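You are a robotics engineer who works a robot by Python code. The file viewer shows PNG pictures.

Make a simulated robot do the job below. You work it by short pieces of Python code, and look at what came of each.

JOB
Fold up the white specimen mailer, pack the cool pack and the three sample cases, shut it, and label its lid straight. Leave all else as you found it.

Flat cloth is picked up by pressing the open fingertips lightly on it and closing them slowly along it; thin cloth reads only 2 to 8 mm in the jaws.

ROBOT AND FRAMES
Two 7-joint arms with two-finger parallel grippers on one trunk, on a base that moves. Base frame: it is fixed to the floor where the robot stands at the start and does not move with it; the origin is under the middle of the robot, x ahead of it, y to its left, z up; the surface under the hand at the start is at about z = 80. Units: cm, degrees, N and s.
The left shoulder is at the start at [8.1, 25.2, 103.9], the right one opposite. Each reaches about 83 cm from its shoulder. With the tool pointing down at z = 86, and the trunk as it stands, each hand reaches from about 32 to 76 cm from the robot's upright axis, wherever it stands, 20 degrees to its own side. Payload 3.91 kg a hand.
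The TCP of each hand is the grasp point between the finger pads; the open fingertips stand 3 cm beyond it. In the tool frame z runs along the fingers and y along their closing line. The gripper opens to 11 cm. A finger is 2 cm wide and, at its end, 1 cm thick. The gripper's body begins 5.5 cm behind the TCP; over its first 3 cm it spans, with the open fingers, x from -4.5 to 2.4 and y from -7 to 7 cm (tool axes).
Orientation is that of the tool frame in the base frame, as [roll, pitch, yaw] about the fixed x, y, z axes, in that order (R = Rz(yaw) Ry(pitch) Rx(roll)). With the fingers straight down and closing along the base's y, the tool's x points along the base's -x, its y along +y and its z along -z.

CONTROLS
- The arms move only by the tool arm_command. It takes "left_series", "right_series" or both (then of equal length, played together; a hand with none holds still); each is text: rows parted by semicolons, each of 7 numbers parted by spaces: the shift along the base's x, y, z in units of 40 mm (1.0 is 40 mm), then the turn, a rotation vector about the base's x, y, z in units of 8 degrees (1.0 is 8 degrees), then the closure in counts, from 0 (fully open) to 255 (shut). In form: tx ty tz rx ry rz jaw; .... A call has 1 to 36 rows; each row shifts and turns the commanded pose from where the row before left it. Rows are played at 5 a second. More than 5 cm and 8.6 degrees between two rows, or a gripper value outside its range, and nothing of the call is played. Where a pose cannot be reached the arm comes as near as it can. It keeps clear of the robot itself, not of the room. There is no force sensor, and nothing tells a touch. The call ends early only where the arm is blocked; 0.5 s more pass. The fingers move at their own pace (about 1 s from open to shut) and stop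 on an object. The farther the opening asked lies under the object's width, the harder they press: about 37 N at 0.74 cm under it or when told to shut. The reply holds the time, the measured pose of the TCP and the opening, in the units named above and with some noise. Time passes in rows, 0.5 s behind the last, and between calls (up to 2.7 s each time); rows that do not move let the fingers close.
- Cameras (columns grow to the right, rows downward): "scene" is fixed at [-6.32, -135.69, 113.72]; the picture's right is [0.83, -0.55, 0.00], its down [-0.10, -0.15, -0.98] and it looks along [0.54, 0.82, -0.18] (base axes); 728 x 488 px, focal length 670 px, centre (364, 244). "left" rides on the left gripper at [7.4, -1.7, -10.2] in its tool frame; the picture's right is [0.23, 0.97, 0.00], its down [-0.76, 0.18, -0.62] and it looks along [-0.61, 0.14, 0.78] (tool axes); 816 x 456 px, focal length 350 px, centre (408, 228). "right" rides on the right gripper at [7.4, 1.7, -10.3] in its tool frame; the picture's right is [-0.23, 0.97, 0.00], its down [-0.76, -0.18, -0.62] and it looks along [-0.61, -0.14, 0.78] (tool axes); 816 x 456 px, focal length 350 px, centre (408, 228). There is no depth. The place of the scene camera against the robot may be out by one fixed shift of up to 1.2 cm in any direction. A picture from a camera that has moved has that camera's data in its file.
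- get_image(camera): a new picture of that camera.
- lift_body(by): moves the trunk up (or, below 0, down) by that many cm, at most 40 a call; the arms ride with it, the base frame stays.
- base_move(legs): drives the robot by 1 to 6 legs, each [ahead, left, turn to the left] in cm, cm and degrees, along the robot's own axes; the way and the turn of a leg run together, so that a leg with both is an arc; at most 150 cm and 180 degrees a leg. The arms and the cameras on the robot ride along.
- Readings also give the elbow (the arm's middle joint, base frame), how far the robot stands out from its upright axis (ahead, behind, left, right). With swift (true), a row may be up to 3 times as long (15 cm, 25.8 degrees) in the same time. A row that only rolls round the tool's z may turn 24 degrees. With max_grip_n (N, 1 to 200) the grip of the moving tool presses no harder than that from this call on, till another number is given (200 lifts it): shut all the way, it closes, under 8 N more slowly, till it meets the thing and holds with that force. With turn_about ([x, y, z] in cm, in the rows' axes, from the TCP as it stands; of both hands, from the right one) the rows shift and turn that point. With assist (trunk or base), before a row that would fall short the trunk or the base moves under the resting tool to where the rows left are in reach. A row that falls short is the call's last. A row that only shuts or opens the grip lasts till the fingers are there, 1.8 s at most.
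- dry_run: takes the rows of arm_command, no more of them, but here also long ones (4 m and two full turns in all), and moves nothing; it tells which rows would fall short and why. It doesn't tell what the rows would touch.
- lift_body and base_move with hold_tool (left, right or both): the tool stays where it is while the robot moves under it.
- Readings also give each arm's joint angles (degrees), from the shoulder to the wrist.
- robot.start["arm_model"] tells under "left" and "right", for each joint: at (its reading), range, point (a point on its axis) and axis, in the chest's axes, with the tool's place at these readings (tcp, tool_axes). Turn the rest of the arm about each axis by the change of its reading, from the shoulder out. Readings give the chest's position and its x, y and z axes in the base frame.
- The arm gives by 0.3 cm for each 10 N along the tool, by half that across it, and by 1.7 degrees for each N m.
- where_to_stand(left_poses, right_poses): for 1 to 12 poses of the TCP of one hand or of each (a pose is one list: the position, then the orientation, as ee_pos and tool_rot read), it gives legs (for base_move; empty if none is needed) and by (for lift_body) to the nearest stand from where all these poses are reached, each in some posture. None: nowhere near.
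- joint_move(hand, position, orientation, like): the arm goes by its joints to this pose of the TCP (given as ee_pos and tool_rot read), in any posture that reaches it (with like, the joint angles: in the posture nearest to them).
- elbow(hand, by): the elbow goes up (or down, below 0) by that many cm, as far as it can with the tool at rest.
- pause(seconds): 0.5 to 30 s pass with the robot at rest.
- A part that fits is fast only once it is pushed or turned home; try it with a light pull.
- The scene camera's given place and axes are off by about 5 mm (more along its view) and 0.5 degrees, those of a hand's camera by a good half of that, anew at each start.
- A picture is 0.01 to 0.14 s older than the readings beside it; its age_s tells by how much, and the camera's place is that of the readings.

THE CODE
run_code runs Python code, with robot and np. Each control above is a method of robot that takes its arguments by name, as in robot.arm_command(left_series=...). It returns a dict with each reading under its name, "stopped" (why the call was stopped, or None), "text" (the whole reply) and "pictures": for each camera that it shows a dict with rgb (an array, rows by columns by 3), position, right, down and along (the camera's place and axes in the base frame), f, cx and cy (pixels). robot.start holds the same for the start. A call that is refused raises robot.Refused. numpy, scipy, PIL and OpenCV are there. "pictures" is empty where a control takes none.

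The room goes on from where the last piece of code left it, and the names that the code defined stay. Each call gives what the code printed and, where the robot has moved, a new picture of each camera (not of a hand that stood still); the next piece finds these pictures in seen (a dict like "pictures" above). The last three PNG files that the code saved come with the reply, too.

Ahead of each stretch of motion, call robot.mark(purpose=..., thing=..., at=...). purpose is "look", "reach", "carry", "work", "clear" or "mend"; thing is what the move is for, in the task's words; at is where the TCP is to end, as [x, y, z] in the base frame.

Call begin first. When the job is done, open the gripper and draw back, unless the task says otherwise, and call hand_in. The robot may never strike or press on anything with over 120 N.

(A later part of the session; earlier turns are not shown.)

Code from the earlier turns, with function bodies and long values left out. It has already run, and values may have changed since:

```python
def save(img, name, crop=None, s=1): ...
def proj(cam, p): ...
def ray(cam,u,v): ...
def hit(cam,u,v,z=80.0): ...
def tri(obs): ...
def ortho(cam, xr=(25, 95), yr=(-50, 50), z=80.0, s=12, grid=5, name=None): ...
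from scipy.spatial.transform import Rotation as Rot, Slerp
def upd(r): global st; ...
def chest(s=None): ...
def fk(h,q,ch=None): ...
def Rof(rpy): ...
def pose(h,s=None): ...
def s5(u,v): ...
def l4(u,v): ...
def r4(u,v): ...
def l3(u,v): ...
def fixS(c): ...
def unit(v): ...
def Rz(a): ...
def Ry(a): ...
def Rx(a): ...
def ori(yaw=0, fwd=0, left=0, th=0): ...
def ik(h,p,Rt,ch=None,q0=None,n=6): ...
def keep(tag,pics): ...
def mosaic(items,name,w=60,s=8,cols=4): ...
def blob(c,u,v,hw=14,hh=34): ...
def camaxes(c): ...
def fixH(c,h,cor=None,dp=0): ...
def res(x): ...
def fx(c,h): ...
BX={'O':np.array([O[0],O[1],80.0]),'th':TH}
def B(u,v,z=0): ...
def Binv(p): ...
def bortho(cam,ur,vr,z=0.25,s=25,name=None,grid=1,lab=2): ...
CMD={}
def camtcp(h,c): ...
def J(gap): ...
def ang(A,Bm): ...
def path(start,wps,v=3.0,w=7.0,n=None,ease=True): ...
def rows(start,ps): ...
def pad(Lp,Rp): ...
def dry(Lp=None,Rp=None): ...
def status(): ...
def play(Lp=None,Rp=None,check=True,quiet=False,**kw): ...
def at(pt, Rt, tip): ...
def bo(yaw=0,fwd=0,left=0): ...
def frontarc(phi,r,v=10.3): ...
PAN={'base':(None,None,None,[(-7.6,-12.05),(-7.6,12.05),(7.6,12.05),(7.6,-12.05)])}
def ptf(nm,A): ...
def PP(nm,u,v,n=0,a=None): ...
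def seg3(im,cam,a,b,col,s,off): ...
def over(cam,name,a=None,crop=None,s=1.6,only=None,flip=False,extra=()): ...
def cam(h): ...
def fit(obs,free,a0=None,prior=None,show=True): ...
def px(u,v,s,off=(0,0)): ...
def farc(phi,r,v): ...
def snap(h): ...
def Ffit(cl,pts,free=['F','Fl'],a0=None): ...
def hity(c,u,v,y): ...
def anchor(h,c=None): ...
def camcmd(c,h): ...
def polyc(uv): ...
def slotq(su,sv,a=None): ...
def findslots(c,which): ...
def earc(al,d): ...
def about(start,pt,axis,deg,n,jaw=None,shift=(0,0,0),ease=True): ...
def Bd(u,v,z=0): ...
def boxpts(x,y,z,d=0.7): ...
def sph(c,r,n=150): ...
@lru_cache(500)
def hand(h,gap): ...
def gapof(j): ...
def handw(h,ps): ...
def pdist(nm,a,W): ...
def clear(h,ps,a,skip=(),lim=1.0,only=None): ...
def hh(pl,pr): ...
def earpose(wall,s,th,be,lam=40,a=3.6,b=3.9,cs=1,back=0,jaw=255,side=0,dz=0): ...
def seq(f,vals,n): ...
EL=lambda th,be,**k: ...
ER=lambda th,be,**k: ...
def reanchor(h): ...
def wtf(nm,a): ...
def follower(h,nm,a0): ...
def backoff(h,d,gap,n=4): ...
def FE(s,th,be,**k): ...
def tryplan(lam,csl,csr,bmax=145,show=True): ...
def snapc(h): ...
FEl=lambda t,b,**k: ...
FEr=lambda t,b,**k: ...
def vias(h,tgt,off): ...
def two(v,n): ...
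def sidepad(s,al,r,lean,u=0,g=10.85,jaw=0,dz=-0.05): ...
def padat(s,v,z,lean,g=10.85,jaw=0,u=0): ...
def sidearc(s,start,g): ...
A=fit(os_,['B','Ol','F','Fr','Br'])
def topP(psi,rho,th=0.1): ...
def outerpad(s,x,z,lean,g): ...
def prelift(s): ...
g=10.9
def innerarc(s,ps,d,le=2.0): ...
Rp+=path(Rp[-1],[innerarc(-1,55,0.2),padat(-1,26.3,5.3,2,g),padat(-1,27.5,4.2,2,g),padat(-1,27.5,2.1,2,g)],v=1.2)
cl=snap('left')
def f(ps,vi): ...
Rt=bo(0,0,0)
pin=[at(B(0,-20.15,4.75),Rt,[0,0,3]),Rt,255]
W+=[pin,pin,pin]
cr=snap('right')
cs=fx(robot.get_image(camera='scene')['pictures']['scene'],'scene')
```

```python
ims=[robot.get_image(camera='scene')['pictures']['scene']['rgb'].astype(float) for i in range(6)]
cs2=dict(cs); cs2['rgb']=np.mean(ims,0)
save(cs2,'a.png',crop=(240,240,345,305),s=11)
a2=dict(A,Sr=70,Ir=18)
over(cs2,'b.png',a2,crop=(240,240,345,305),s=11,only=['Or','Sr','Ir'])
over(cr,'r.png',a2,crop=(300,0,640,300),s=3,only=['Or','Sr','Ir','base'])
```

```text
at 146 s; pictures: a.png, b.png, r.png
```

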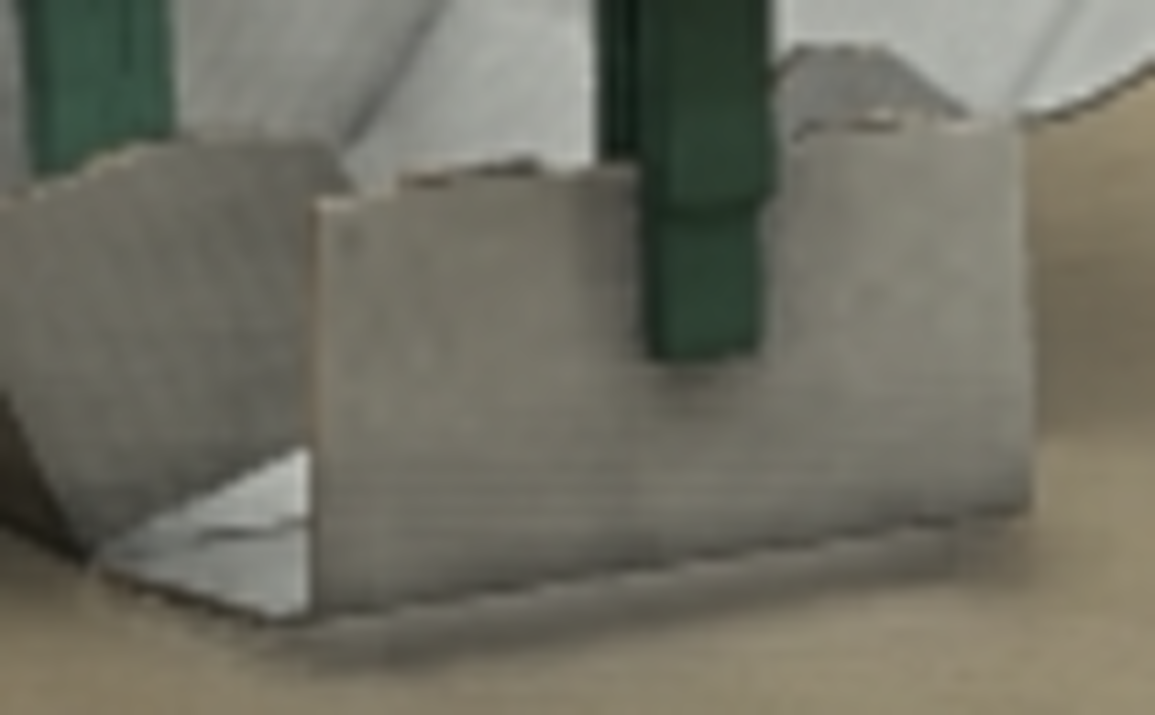

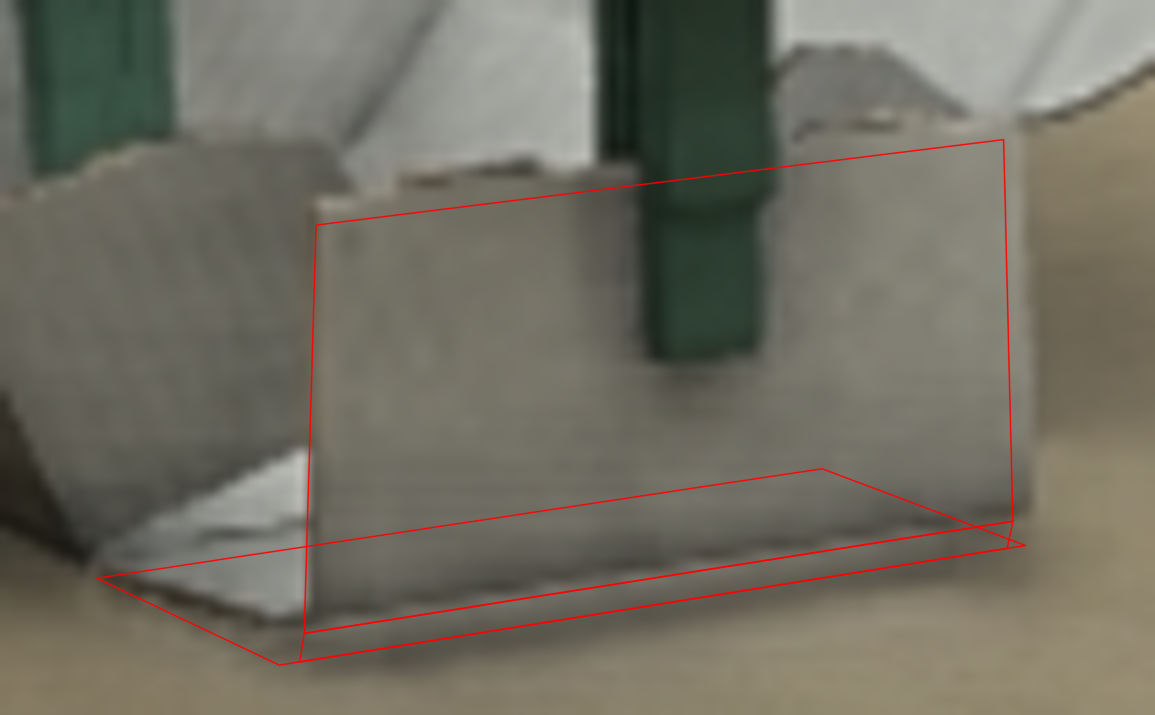

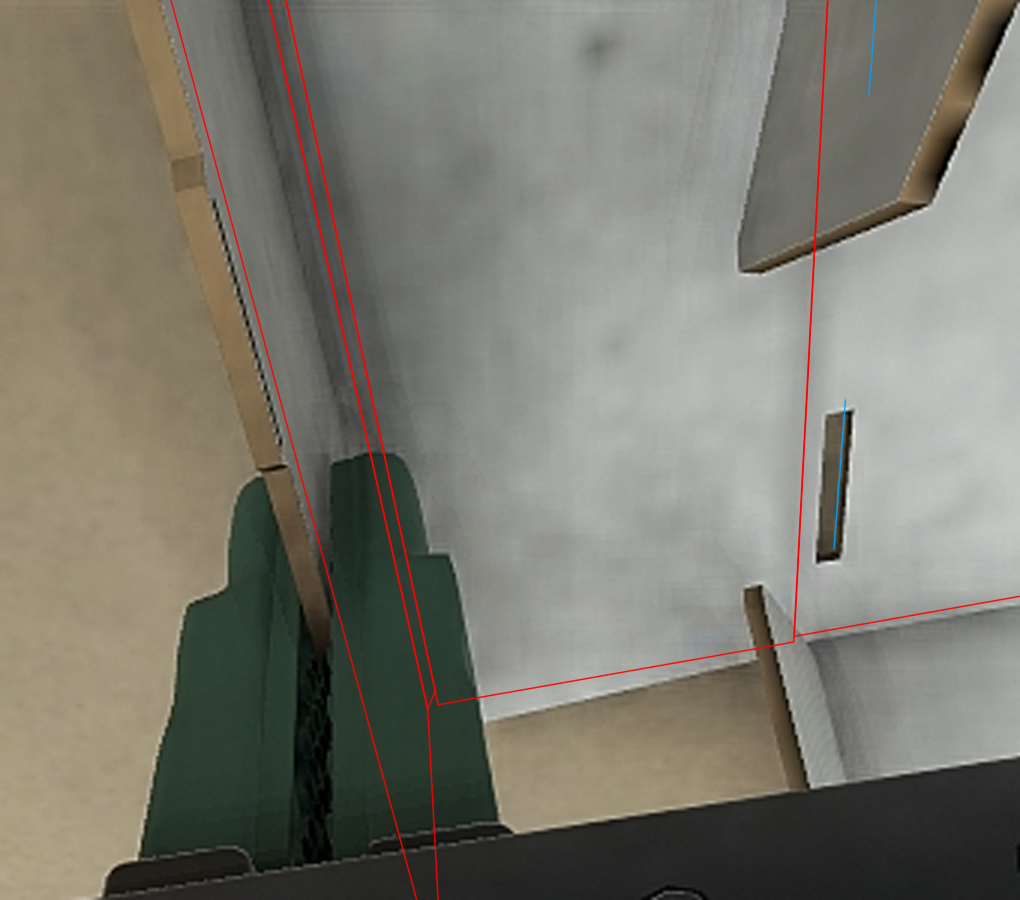

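```python
p0,R0,_=CMD['right']; P_ARC0=p0.copy()
def g(al):
    a,b=np.radians([al,6.0]); return [P_ARC0+Bd(0,8.05*(np.cos(b)-np.cos(a)),8.05*(np.sin(a)-np.sin(b))),R0,255]
W=seq(g,[(6,),(62,)],9)
print(clear('right',W[-1],dict(A,Or=62,Ir=28,Fr=75,Br=75),skip=('Ir',),lim=1.5),hh(CMD['left'],W[-1]))
robot.mark(purpose='work',thing='mailer right side wall',at=[float(x) for x in W[-1][0]])
play(None,W)
A.update(Or=62,Sr=2,Ir=26)
cr=snap('right'); over(cr,'r.png',s=1.4)
cs=fx(robot.get_image(camera='scene')['pictures']['scene'],'scene'); over(cs,'s.png',crop=(140,100,430,320),s=4.0)
```

```text
[] 10.4
left box [1.78 7.41 3.33] err [0.38 0.05 1.01] rot [ 0.4 -0.5 -0.1] gap 0.03 q [122.7, 17.2, -125.6, 94.1, -80.2, 49.5, -23.9] elb [46.92, 32.55, 118.64]
right box [  0.15 -16.07  14.13] err [ 0.15 -0.15  0.11] rot [-0.2  0.1 -0.2] gap 0.2 q [116.4, 39.4, -97.4, 107.2, 89.6, -84.0, 67.2] elb [42.0, -43.93, 116.44]
t 148.4 chest [12.57, -0.06, 116.82]
at 148 s; pictures: scene, right, r.png, s.png
```

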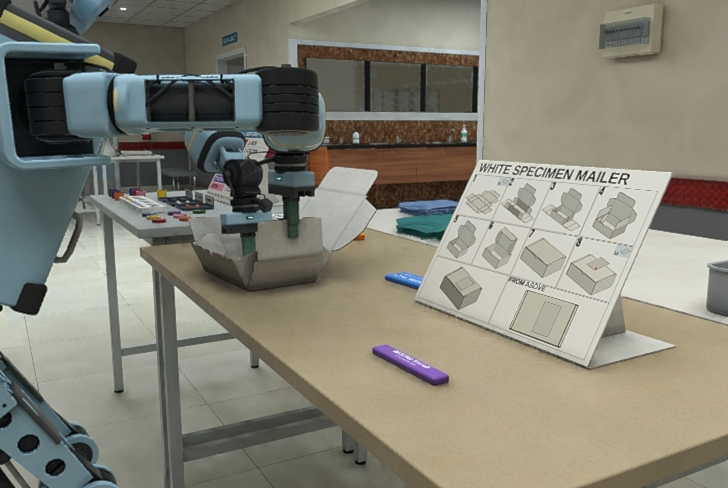

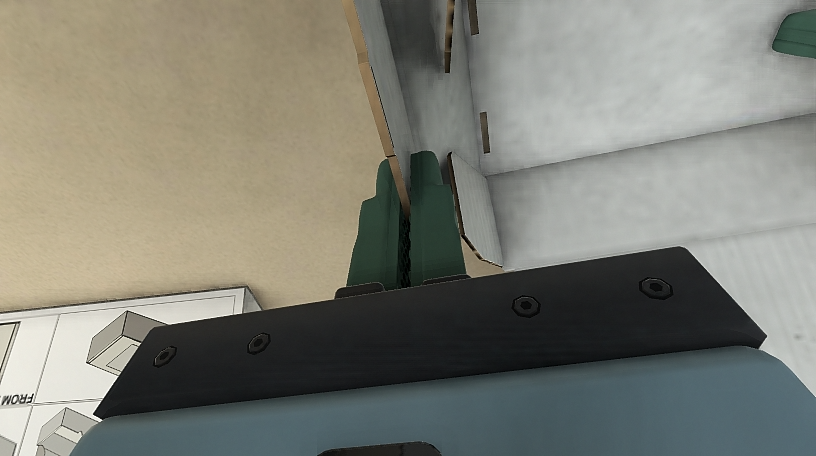

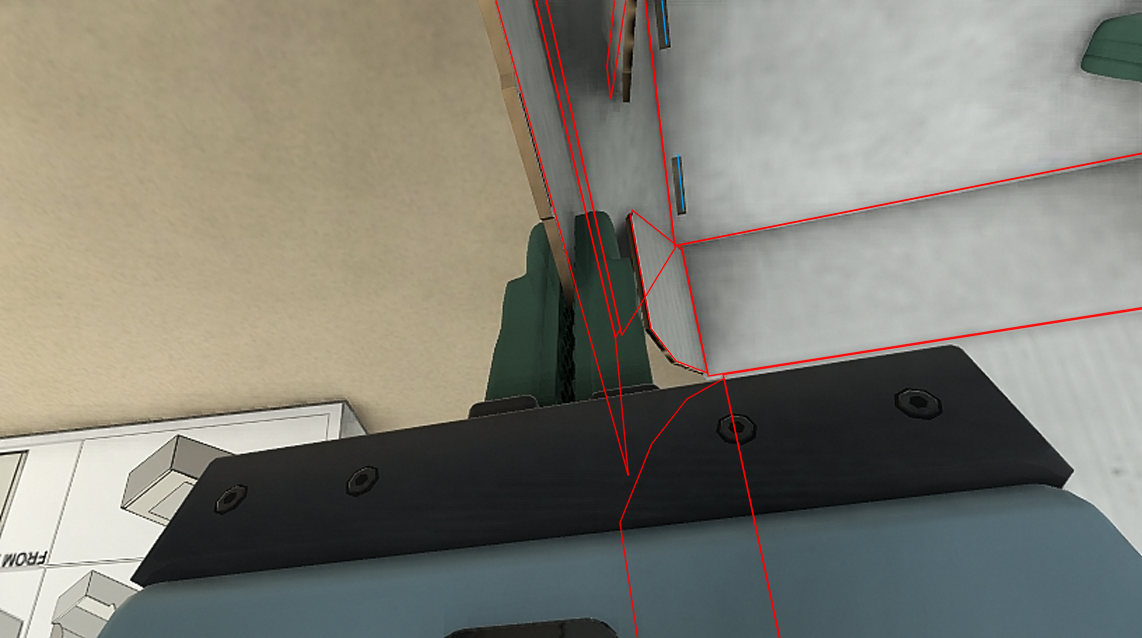

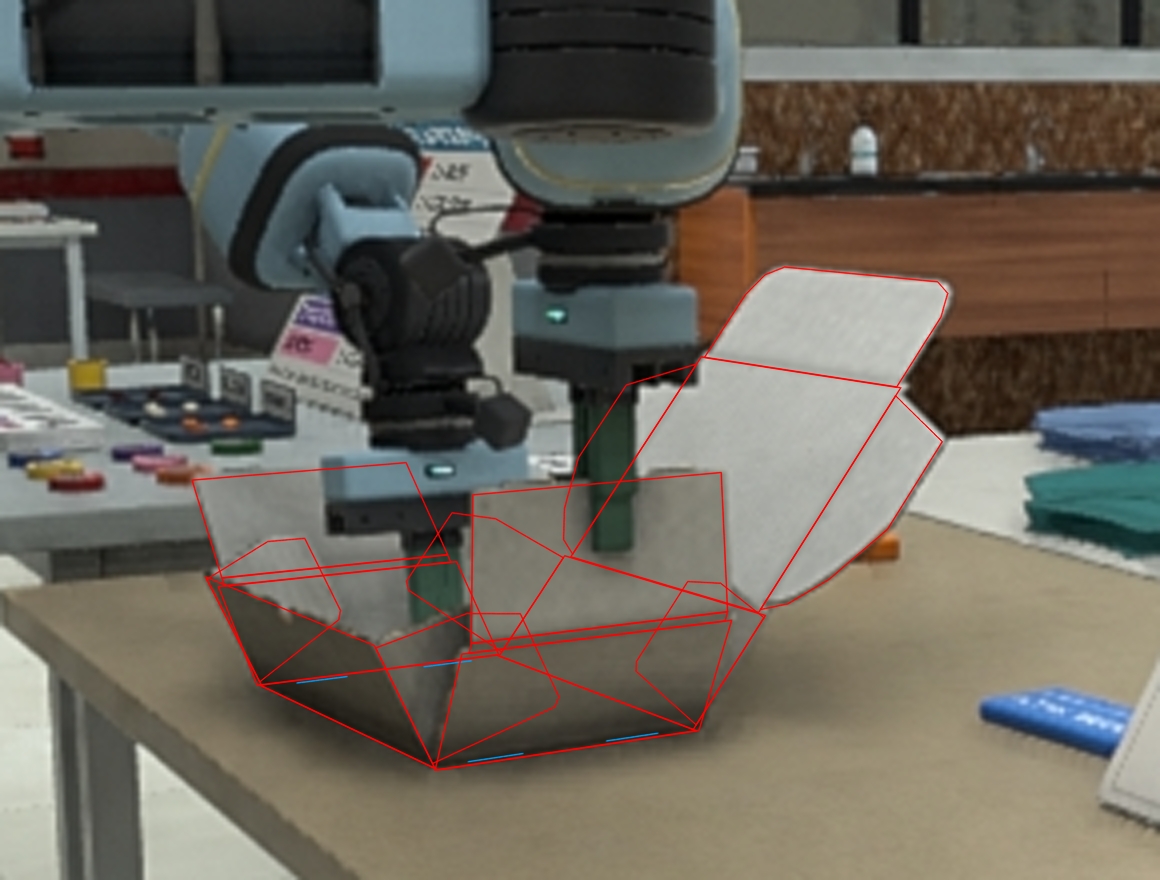

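```python
def earpt(wall,s,th,be,a,b):
    t,be=np.radians([th,be]); return np.array([wall*(7.6+b*np.cos(t)-a*np.sin(be)*np.sin(t)),s*(11.8+a*np.cos(be)),0.15+b*np.sin(t)+a*np.sin(be)*np.cos(t)])
def iihold(tF,tB,bF,bB,pre,a0=6.0,du=0,dv=0):
    ch=lambda a:6.9-0.5*(a-4.8)
    Pf=earpt(-1,1,tF,bF,a0,ch(a0)); Pb=earpt(1,1,tB,bB,a0,ch(a0)); Pi=earpt(1,1,tB,bB,a0+0.9,ch(a0+0.9))
    d=(Pb-Pf)*[1,0,1]; d=unit(d)
    if (Pi-Pf)@np.array([-d[2],0,d[0]])>0:
        d=unit((Pi-Pf)*[1,0,1]); Pb=Pi+d*1.0
    g=(Pb-Pf)@d-2.0; tilt=np.degrees(np.arctan2(d[2],d[0]))
    Rt=bo(90,tilt,0); m=(Pf+Pb)/2+[du,dv,-pre]
    return [at(B(*m),Rt,[0,0,3]),Rt,J(g)]
for k in np.linspace(0,1,6):
    tF,tB,be=65.5+22.5*k,51.2+36.8*k,71+19*k
    w=iihold(tF,tB,be,be,0); print(Binv(w[0]).round(2),round(gapof(w[2]),2),w[1][:,2].round(3),clear('left',w,dict(A,F=tF,B=tB,Fl=be,Bl=be),lim=1.5),hh(w,CMD['right']))
hv=iihold(65.5,51.2,72,70,-1.3)
p,R_,j=CMD['left']
Rm=Slerp([0,1],Rot.from_matrix([R_,hv[1]]))([0.3,0.8]).as_matrix()
W=path(CMD['left'],[(p+[0,0.2,5],Rm[0],200),(B(1.1,9.5,13.2),Rm[1],50),hv],v=2.4)
for w in W: print(Binv(w[0]).round(1),round(w[2]),clear('left',w,A,lim=1.0),hh(w,CMD['right']))
print(dry(W,None))
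```

```text
[ 0.91 13.9  11.54] 10.2 [ 0.05   0.001 -0.999] [('f+', 'Fl', 0.0), ('f-', 'Bl', 0.0)] 14.3
[ 0.65 13.49 11.36] 8.3 [ 0.061  0.001 -0.998] [('f+', 'Fl', 0.0), ('f-', 'Bl', -0.0)] 13.9
[ 0.41 13.07 11.05] 6.4 [ 0.062  0.001 -0.998] [('f+', 'Fl', 0.0), ('f-', 'Bl', -0.1)] 13.5
[ 0.19 12.59 10.68] 4.7 [ 0.064  0.001 -0.998] [('f+', 'Fl', 0.0), ('f-', 'Bl', -0.0)] 13.0
[ 0.03 12.2  10.21] 3.1 [ 0.05   0.001 -0.999] [('f+', 'Fl', 0.0), ('f-', 'Bl', 0.0)] 12.6
[ 0.   11.8   9.66] 1.6 [ 0.  0. -1.] [('f+', 'Fl', 0.1), ('f+', 'Bl', 1.4), ('f-', 'Fl', 1.4), ('f-', 'Bl', 0.1)] 12.2
[1.4 7.4 3.5] 243 [('f+', 'base', 0.2), ('f+', 'table', 0.3), ('f-', 'base', 0.2), ('f-', 'table', 0.4), ('body', 'Fl', 1.0)] 9.9
[1.4 7.5 5.7] 218 [] 9.2
[1.4 7.6 7.9] 186 [] 9.0
[ 1.3  8.1 10.7] 132 [] 9.2
[ 1.2  9.  12.8] 78 [] 9.8
[ 1.1 10.2 13.2] 42 [] 10.8
[ 1.  12.5 13. ] 26 [] 13.0
[ 1.  13.9 12.8] 18 [] 14.3
every row is in reach
at 148 s; pictures: scene
```

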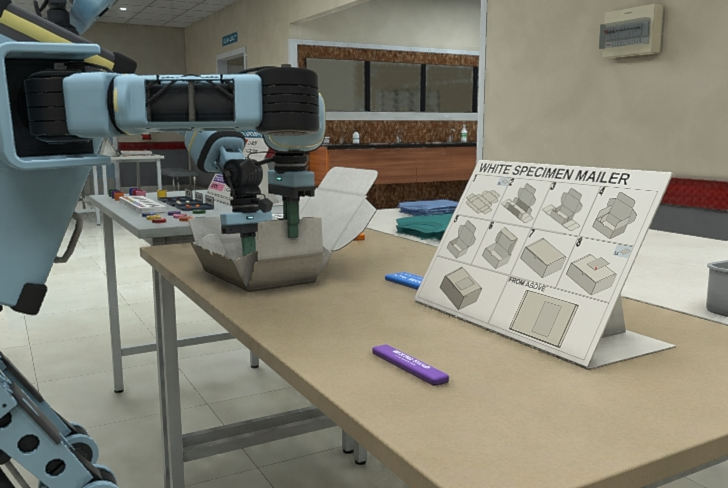

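```python
robot.mark(purpose='reach',thing='mailer left ears',at=[float(x) for x in hv[0]])
play(W,None)
cl=snap('left'); over(cl,'l.png',s=1.6)
cr=snap('right'); over(cr,'r.png',s=1.4)
cs=fx(robot.get_image(camera='scene')['pictures']['scene'],'scene'); over(cs,'s.png',crop=(140,100,430,320),s=4.0)
```

```text
left box [ 1.02 13.94 12.81] err [ 0.06  0.03 -0.02] rot [ 0.2 -0.   0.2] gap 10.19 q [137.9, 25.5, -126.6, 106.5, -78.2, 59.5, -17.2] elb [43.82, 37.14, 126.37]
right box [  0.37 -15.99  13.92] err [ 0.37 -0.06 -0.1 ] rot [ 0.3  0.2 -0.1] gap 0.2 q [116.5, 39.6, -97.1, 107.4, 89.8, -83.6, 67.0] elb [41.7, -44.27, 116.18]
t 151.0 chest [12.79, 0.06, 116.54]
at 151 s; pictures: scene, left, l.png, r.png, s.png
```

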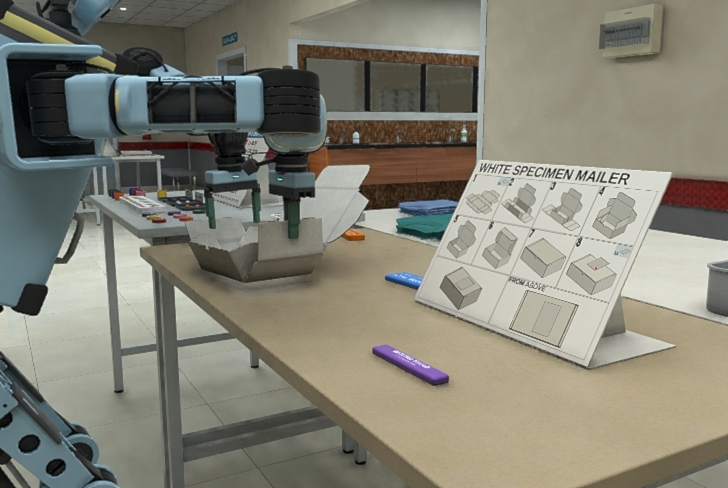

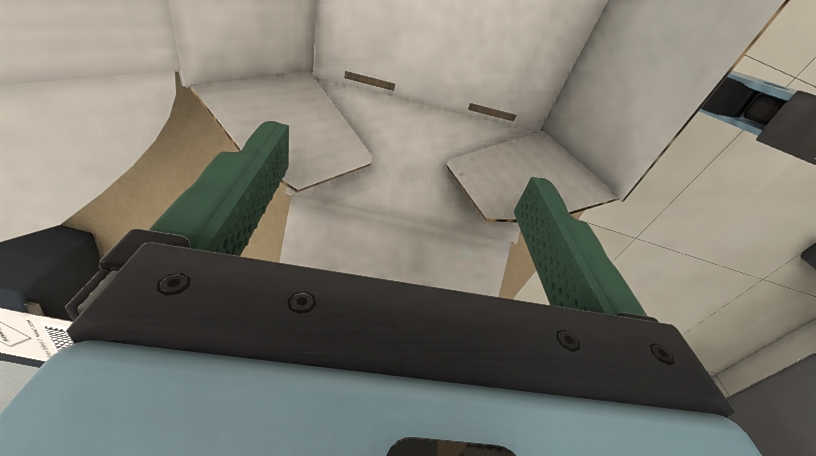

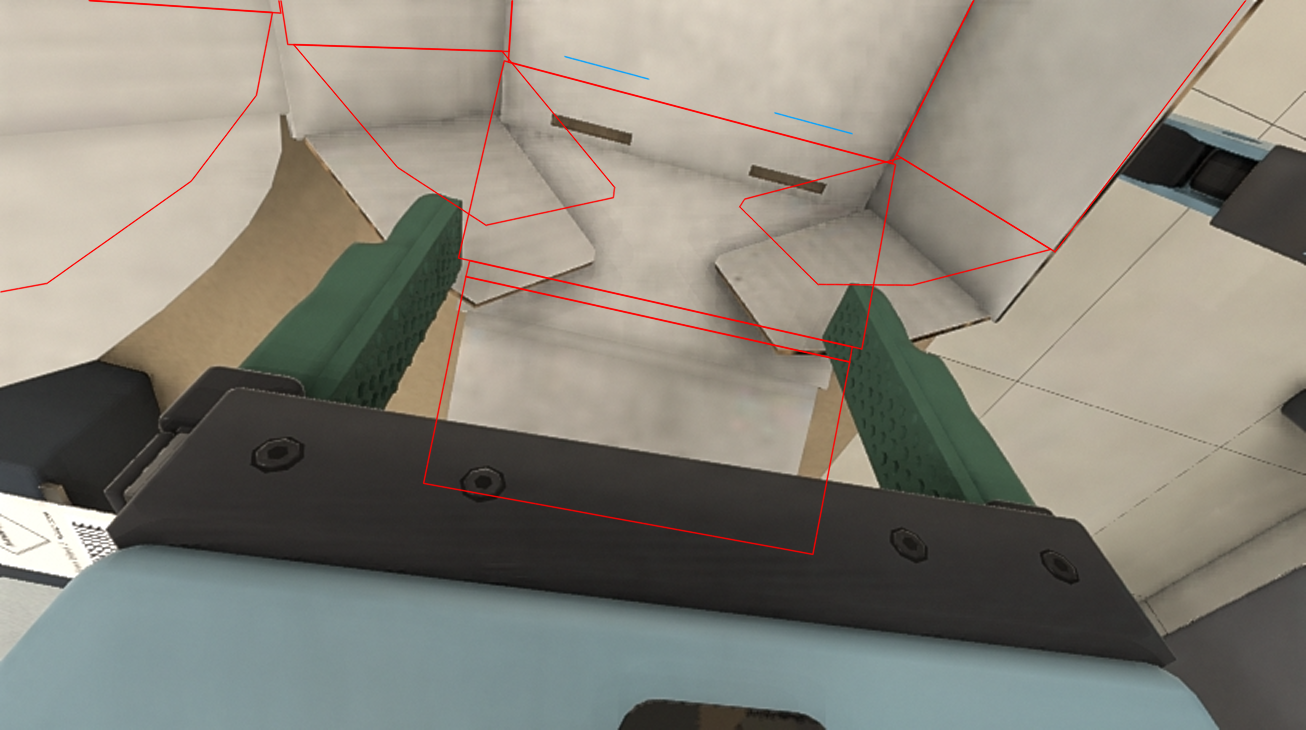

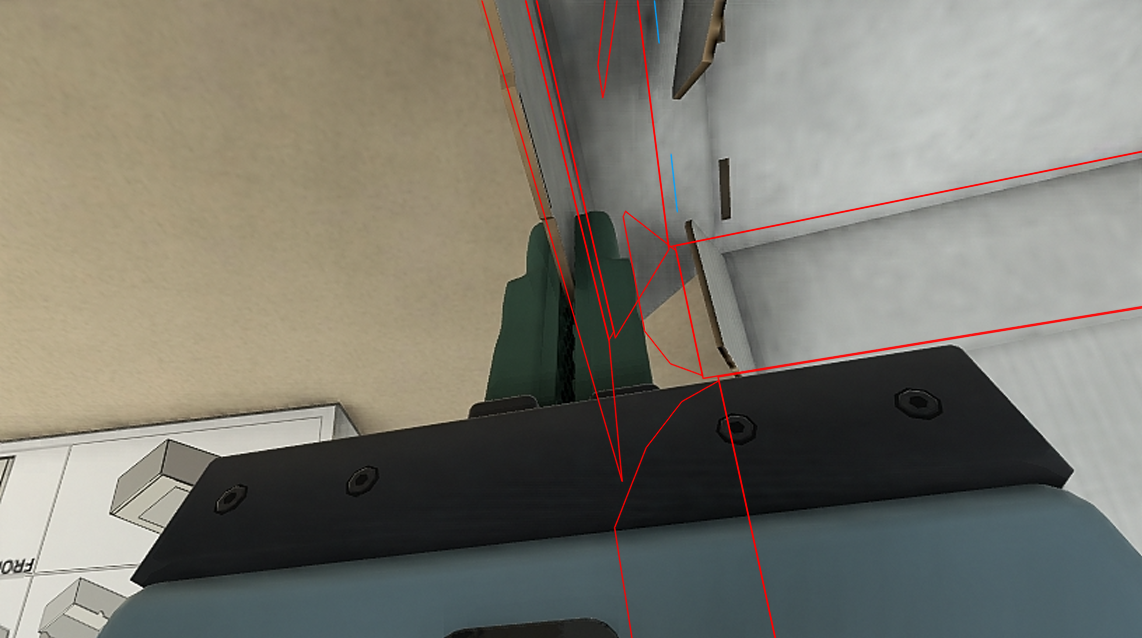

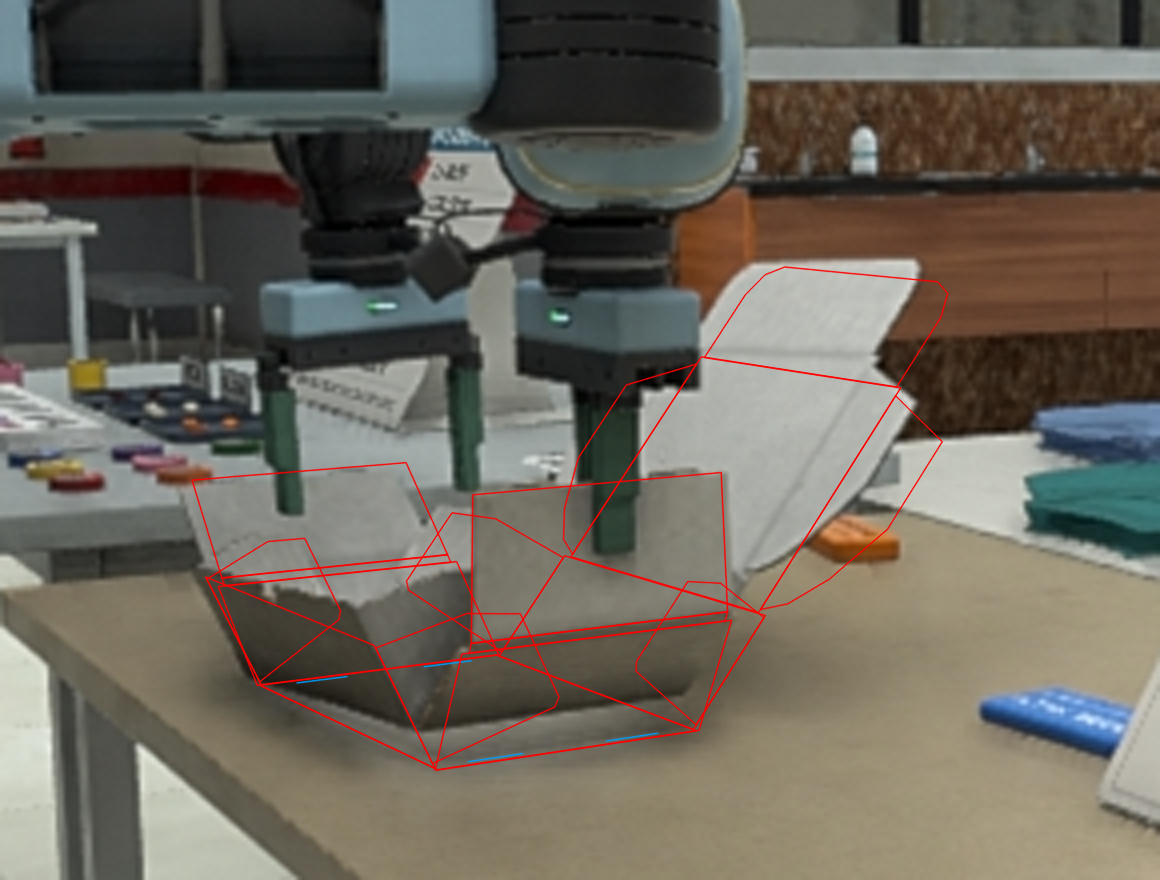

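```python
cl=snap('left'); cr=snap('right')
mosaic([(cl,345,75),(cl,394,87),(cl,470,107),(cl,515,118),(cl,297,190),(cl,371,160),(cl,448,163),(cl,487,220),(cl,192,86),(cl,620,200),(cr,517,114),(cr,518,156)],'m.png',w=40,s=8,cols=4)
```

```text
at 151 s; pictures: m.png
```

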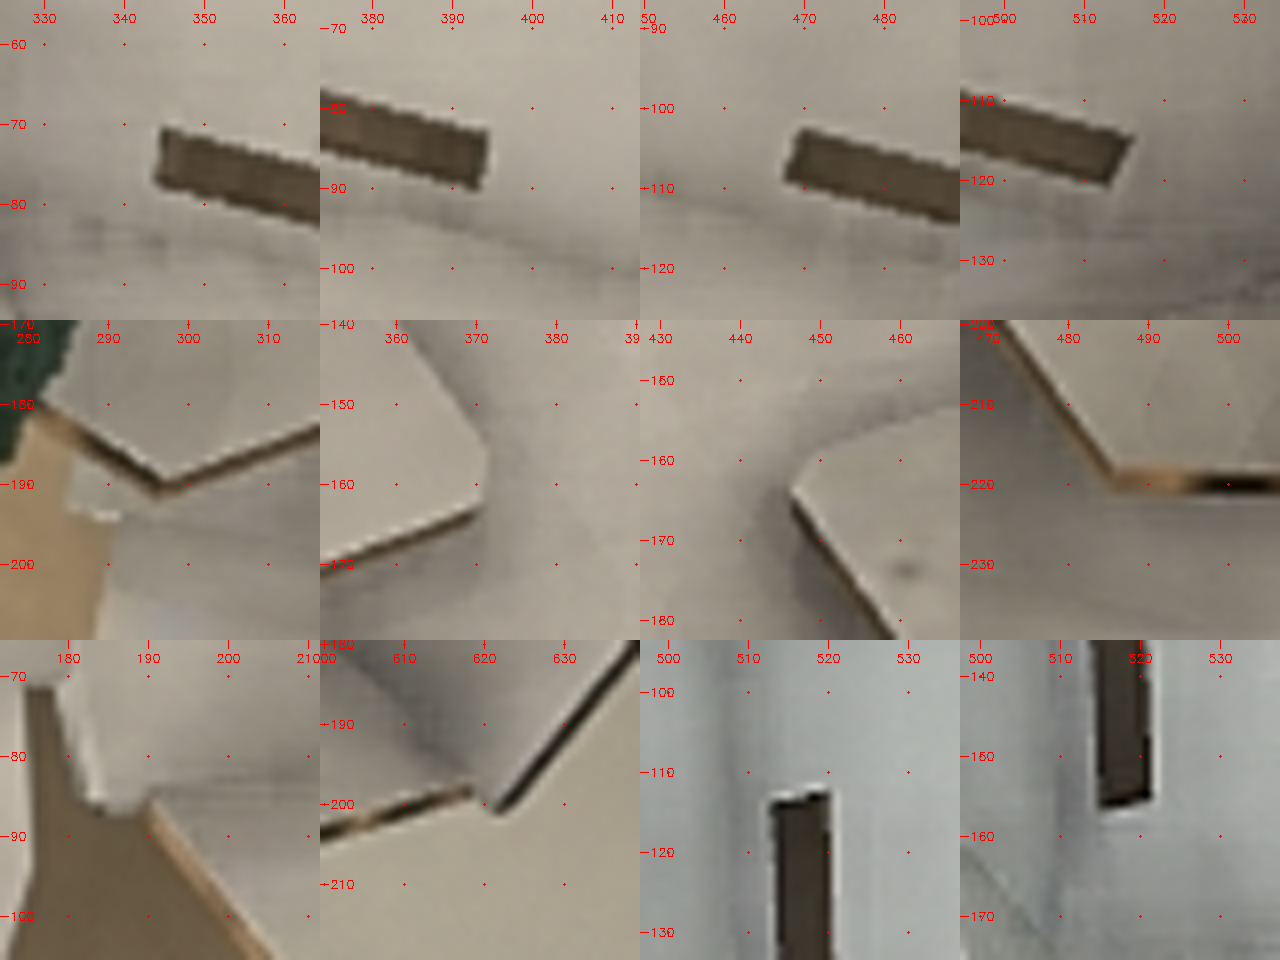

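```python
obs=[(cl,'base',(5.6,11.38),(344.2,74.0)),(cl,'base',(2.45,11.38),(394,86.8)),(cl,'base',(-2.45,11.38),(468.3,105.6)),(cl,'base',(-5.6,11.38),(514.6,117.8)),
 (cl,'Bl',(13.3,18.9),(296.6,189.5)),(cl,'Bl',(8.3,18.9),(371,162)),(cl,'Fl',(-8.3,18.9),(446.2,164)),(cl,'Fl',(-13.3,18.9),(485.8,218)),
 (cl,'Bl',(14.85,11.75),(191,85)),(cl,'F',(-15,11.7),(621,200)),
 (cr,'base',(2.45,-11.38),(516.5,113)),(cr,'base',(5.6,-11.38),(517.2,156)),
 (cs,'Or',(-7.75,-12.05),(140+420/4,100+729/4)),(cs,'Or',(7.75,-12.05),(140+687/4,100+693/4))]
O_old=BX['O'].copy(); th_old=BX['th']
a=fit(obs,['x','y','th','roll','dz','F','B','Fl','Bl'],dict(A,roll=-4,dz=0.85))
print(BX, 'left edge z',PP('base',0,12.05,a=a)[2],'right edge z',PP('base',0,-12.05,a=a)[2])
a.update(Or=46,Sr=2,Ir=46)
over(cl,'l.png',a,s=1.5); over(cs,'s.png',a,crop=(140,100,430,320),s=4.0)
print(Binv(CMD['right'][0]), Binv(PP('Ir',0,-24,a=a)))
```

```text
{'x': 55.92, 'y': 1.12, 'th': 0.72, 'roll': -3.54, 'dz': 0.66, 'F': 65.61, 'B': 50.86, 'Fl': 71.91, 'Bl': 69.74} res [ 0.6 -0.5  0.2 -0.7  0.  -0.7 -0.4 -1.2  0.3 -0.   0.3  0.3 -0.3 -0.3
 -0.4  0.2 -2.3  0.6  0.9 -0.8  1.6 -0.7  2.6 -0.4 -0.7  0.8 -2.1  0.4]
{'O': array([55.9182202 ,  1.12339944, 80.        ]), 'th': np.float64(0.717385127647987)} left edge z 80.0698578767499 right edge z 81.55878025096834
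[ -0.22805137 -18.18432093  14.01627399] [-1.00877958e-15 -1.67614923e+01  1.15519297e+01]
at 151 s; pictures: l.png, s.png
```

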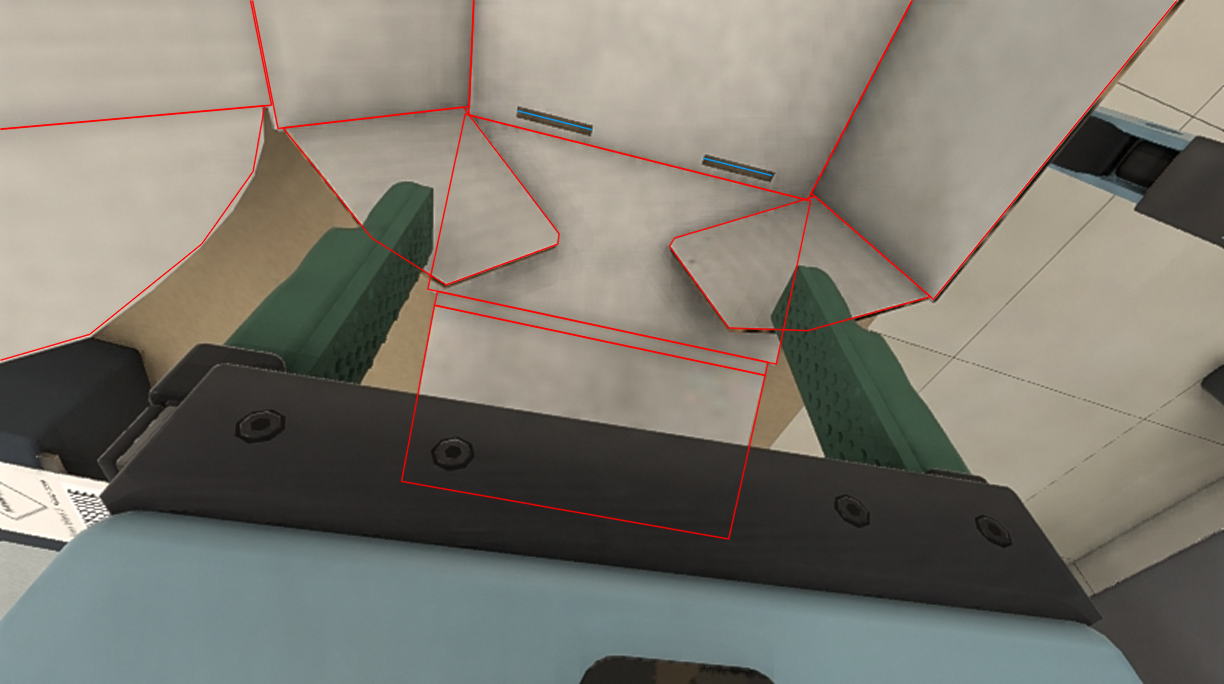

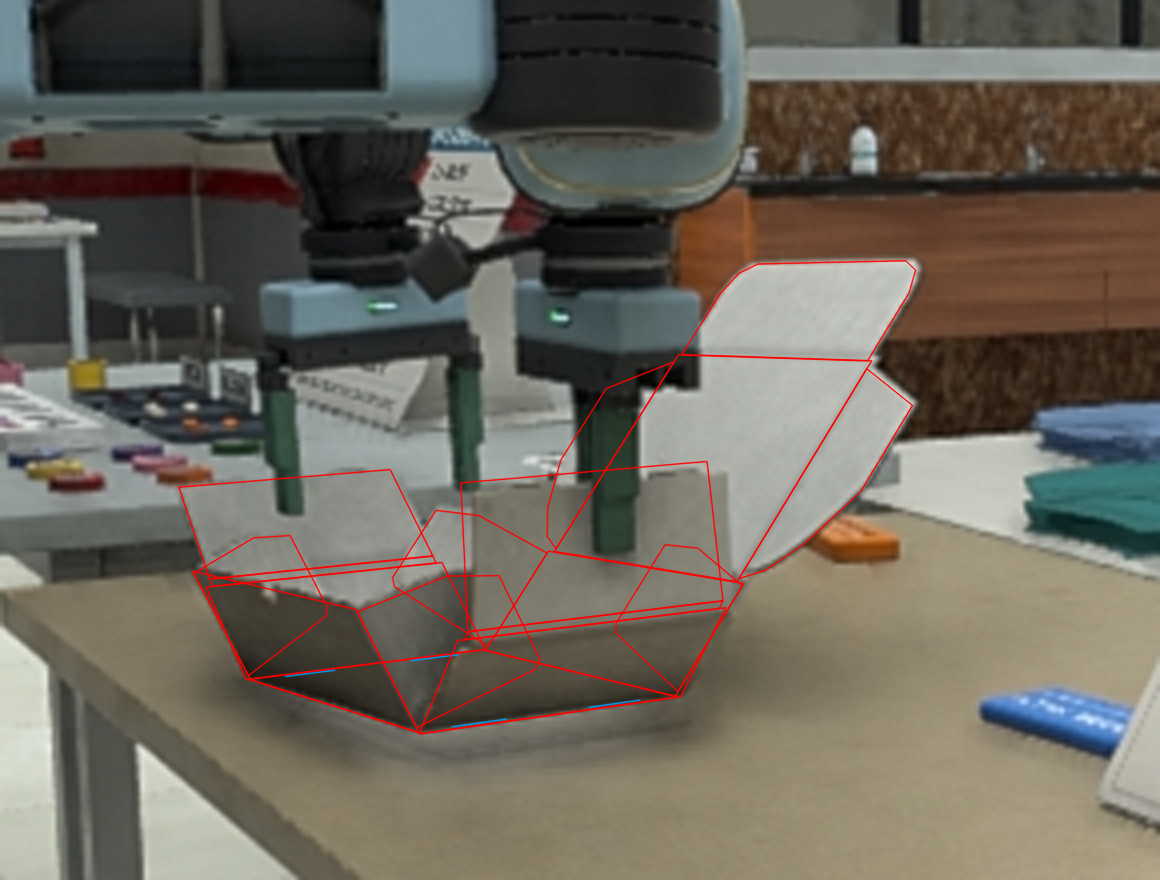

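```python
A.update(F=65.6,B=50.9,Fl=71.9,Bl=69.7,Or=43,Sr=2,Ir=45,dz=0,roll=0)
hv=iihold(65.6,50.9,71.9,69.7,-0.8)
WL=path(CMD['left'],[hv],n=4)
p,R_,j=CMD['right']; WR=path(CMD['right'],[(p+[0,0,-1.65],R_,j)],n=3)
robot.mark(purpose='reach',thing='mailer left ears',at=[float(x) for x in hv[0]])
play(WL,WR)
cl=snap('left'); over(cl,'l.png',s=1.6)
cr=snap('right'); over(cr,'r.png',s=1.4)
cs=fx(robot.get_image(camera='scene')['pictures']['scene'],'scene'); over(cs,'s.png',crop=(140,100,430,320),s=4.0)
```

```text
left box [ 0.86 13.86 12.18] err [-0.13 -0.07 -0.15] rot [ 0.2 -0.1 -0. ] gap 10.28 q [136.6, 29.3, -126.5, 107.6, -80.6, 60.3, -18.8] elb [43.22, 39.22, 125.26]
right box [  0.14 -18.14  12.24] err [ 0.37  0.05 -0.13] rot [ 0.3  0.2 -0.2] gap 0.2 q [114.7, 39.4, -97.8, 107.2, 88.0, -82.3, 67.2] elb [42.31, -44.22, 115.52]
t 153.0 chest [12.69, -0.03, 116.71]
at 153 s; pictures: scene, right, left, l.png, r.png, s.png
```

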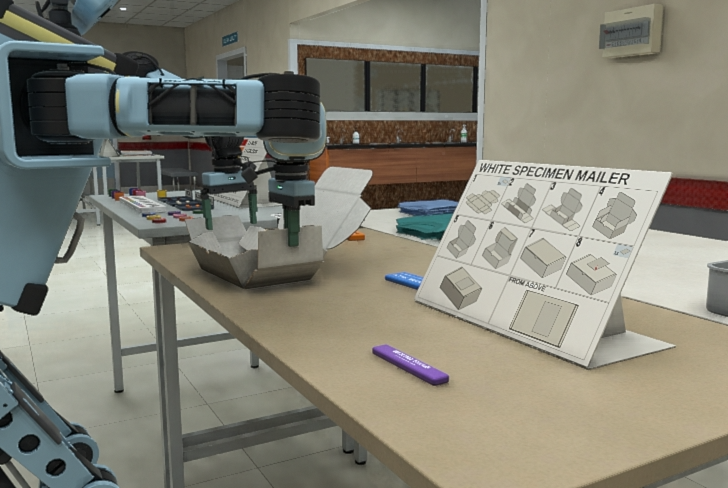

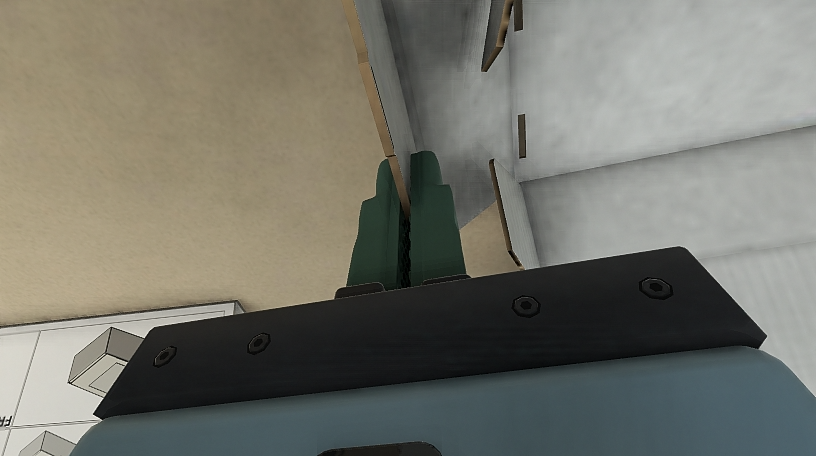

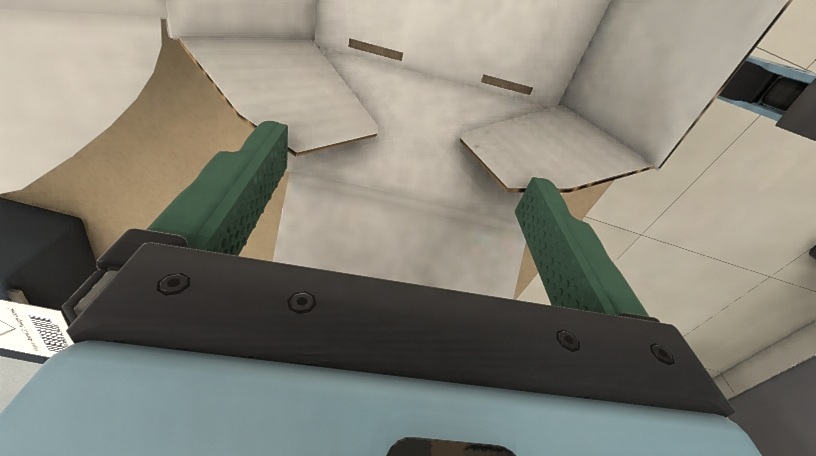

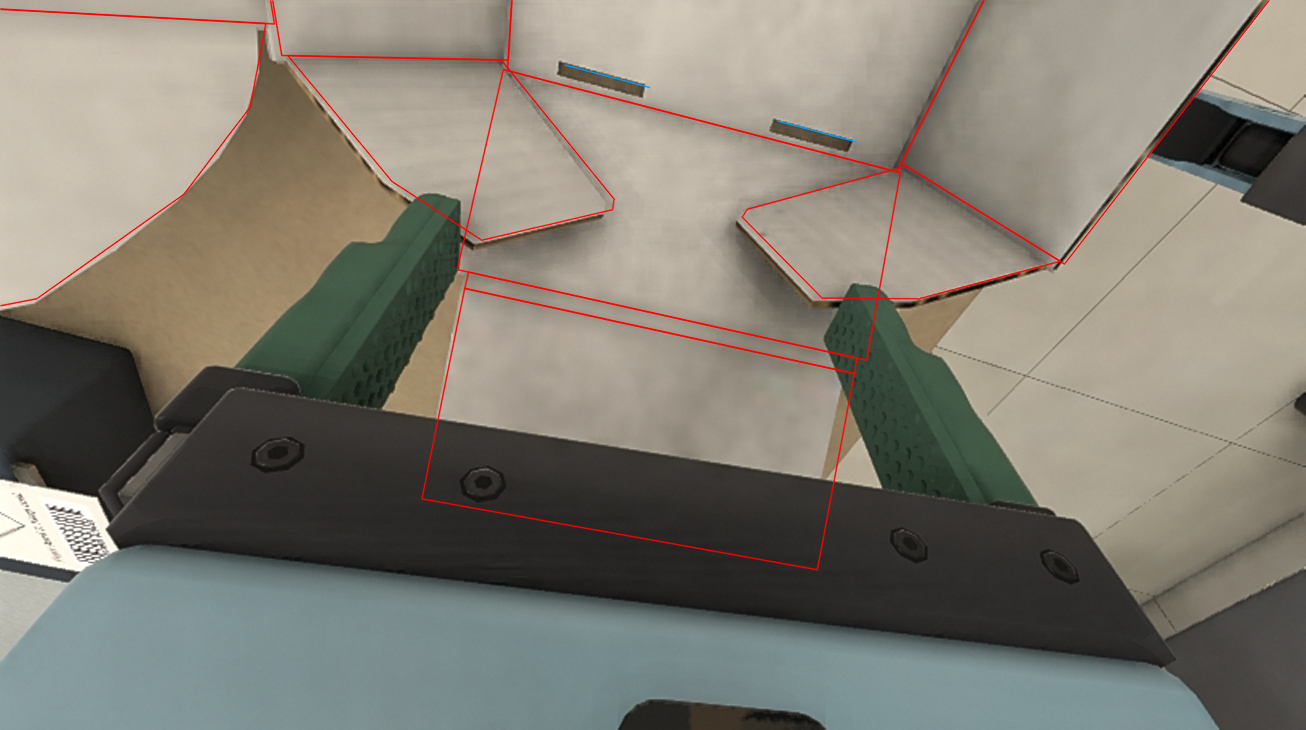

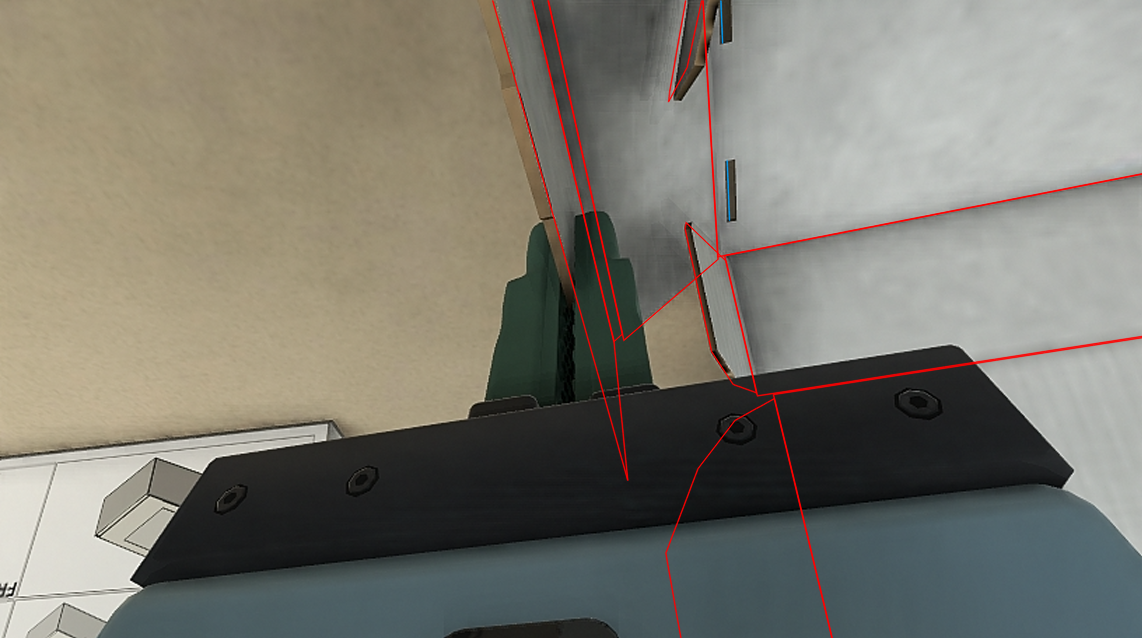

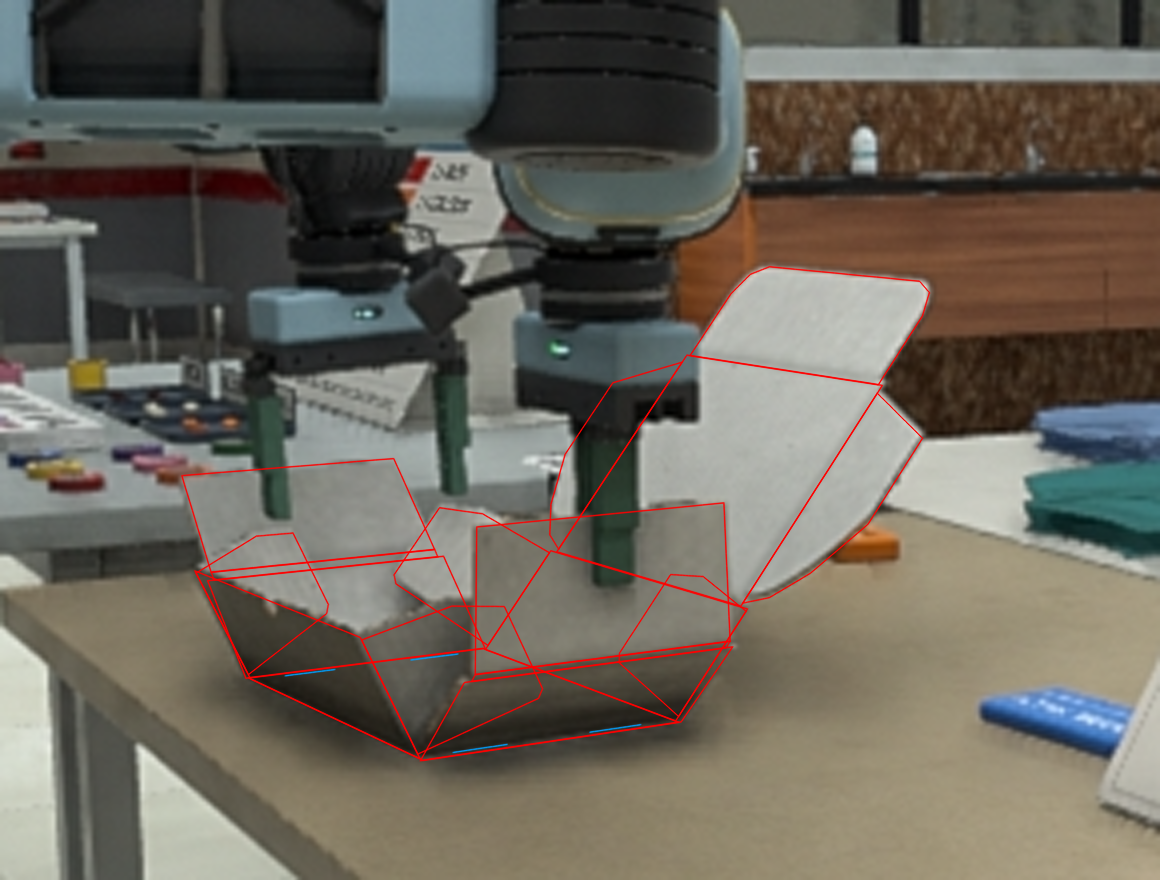

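```python
for i in range(3):
    r=robot.get_image(camera='left'); c=r['pictures']['left']; print(np.round(fx(c,'left')['position']-camcmd(c,'left')['position'],2))
cl=snapc('left'); cr=snap('right')
obs=findslots(cl,[(1,1),(-1,1)])
O_=BX['O'].copy(); th_=BX['th']
fit(obs,['x','y','th']); print(BX)
BX['O']=O_.copy(); BX['th']=th_
obs2=obs+findslots(cr,[(1,-1)])
fit(obs2,['x','y','th']); print(BX)
over(cl,'l.png',crop=(150,0,680,260),s=2.5)
```

```text
[ 0.02 -0.12 -0.16]
[ 0.02 -0.12 -0.16]
[ 0.02 -0.12 -0.16]
(1, 1) shift [-3.1  4.2] area 491 433
(-1, 1) shift [-2.5  4.8] area 434 384
{'x': 55.96, 'y': 1.4, 'th': 0.47} res [ 0.8  0.1 -0.8 -0.3]
{'O': array([55.95696596,  1.39833488, 80.        ]), 'th': np.float64(0.4694133894451142)}
(1, -1) shift [1.8 0.4] area 319 276
{'x': 55.99, 'y': 1.36, 'th': 0.61} res [ 0.7 -0.4 -0.6 -1.1  1.7 -0.4]
{'O': array([55.99494399,  1.36342774, 80.        ]), 'th': np.float64(0.6111447722353609)}
at 153 s; pictures: l.png
```

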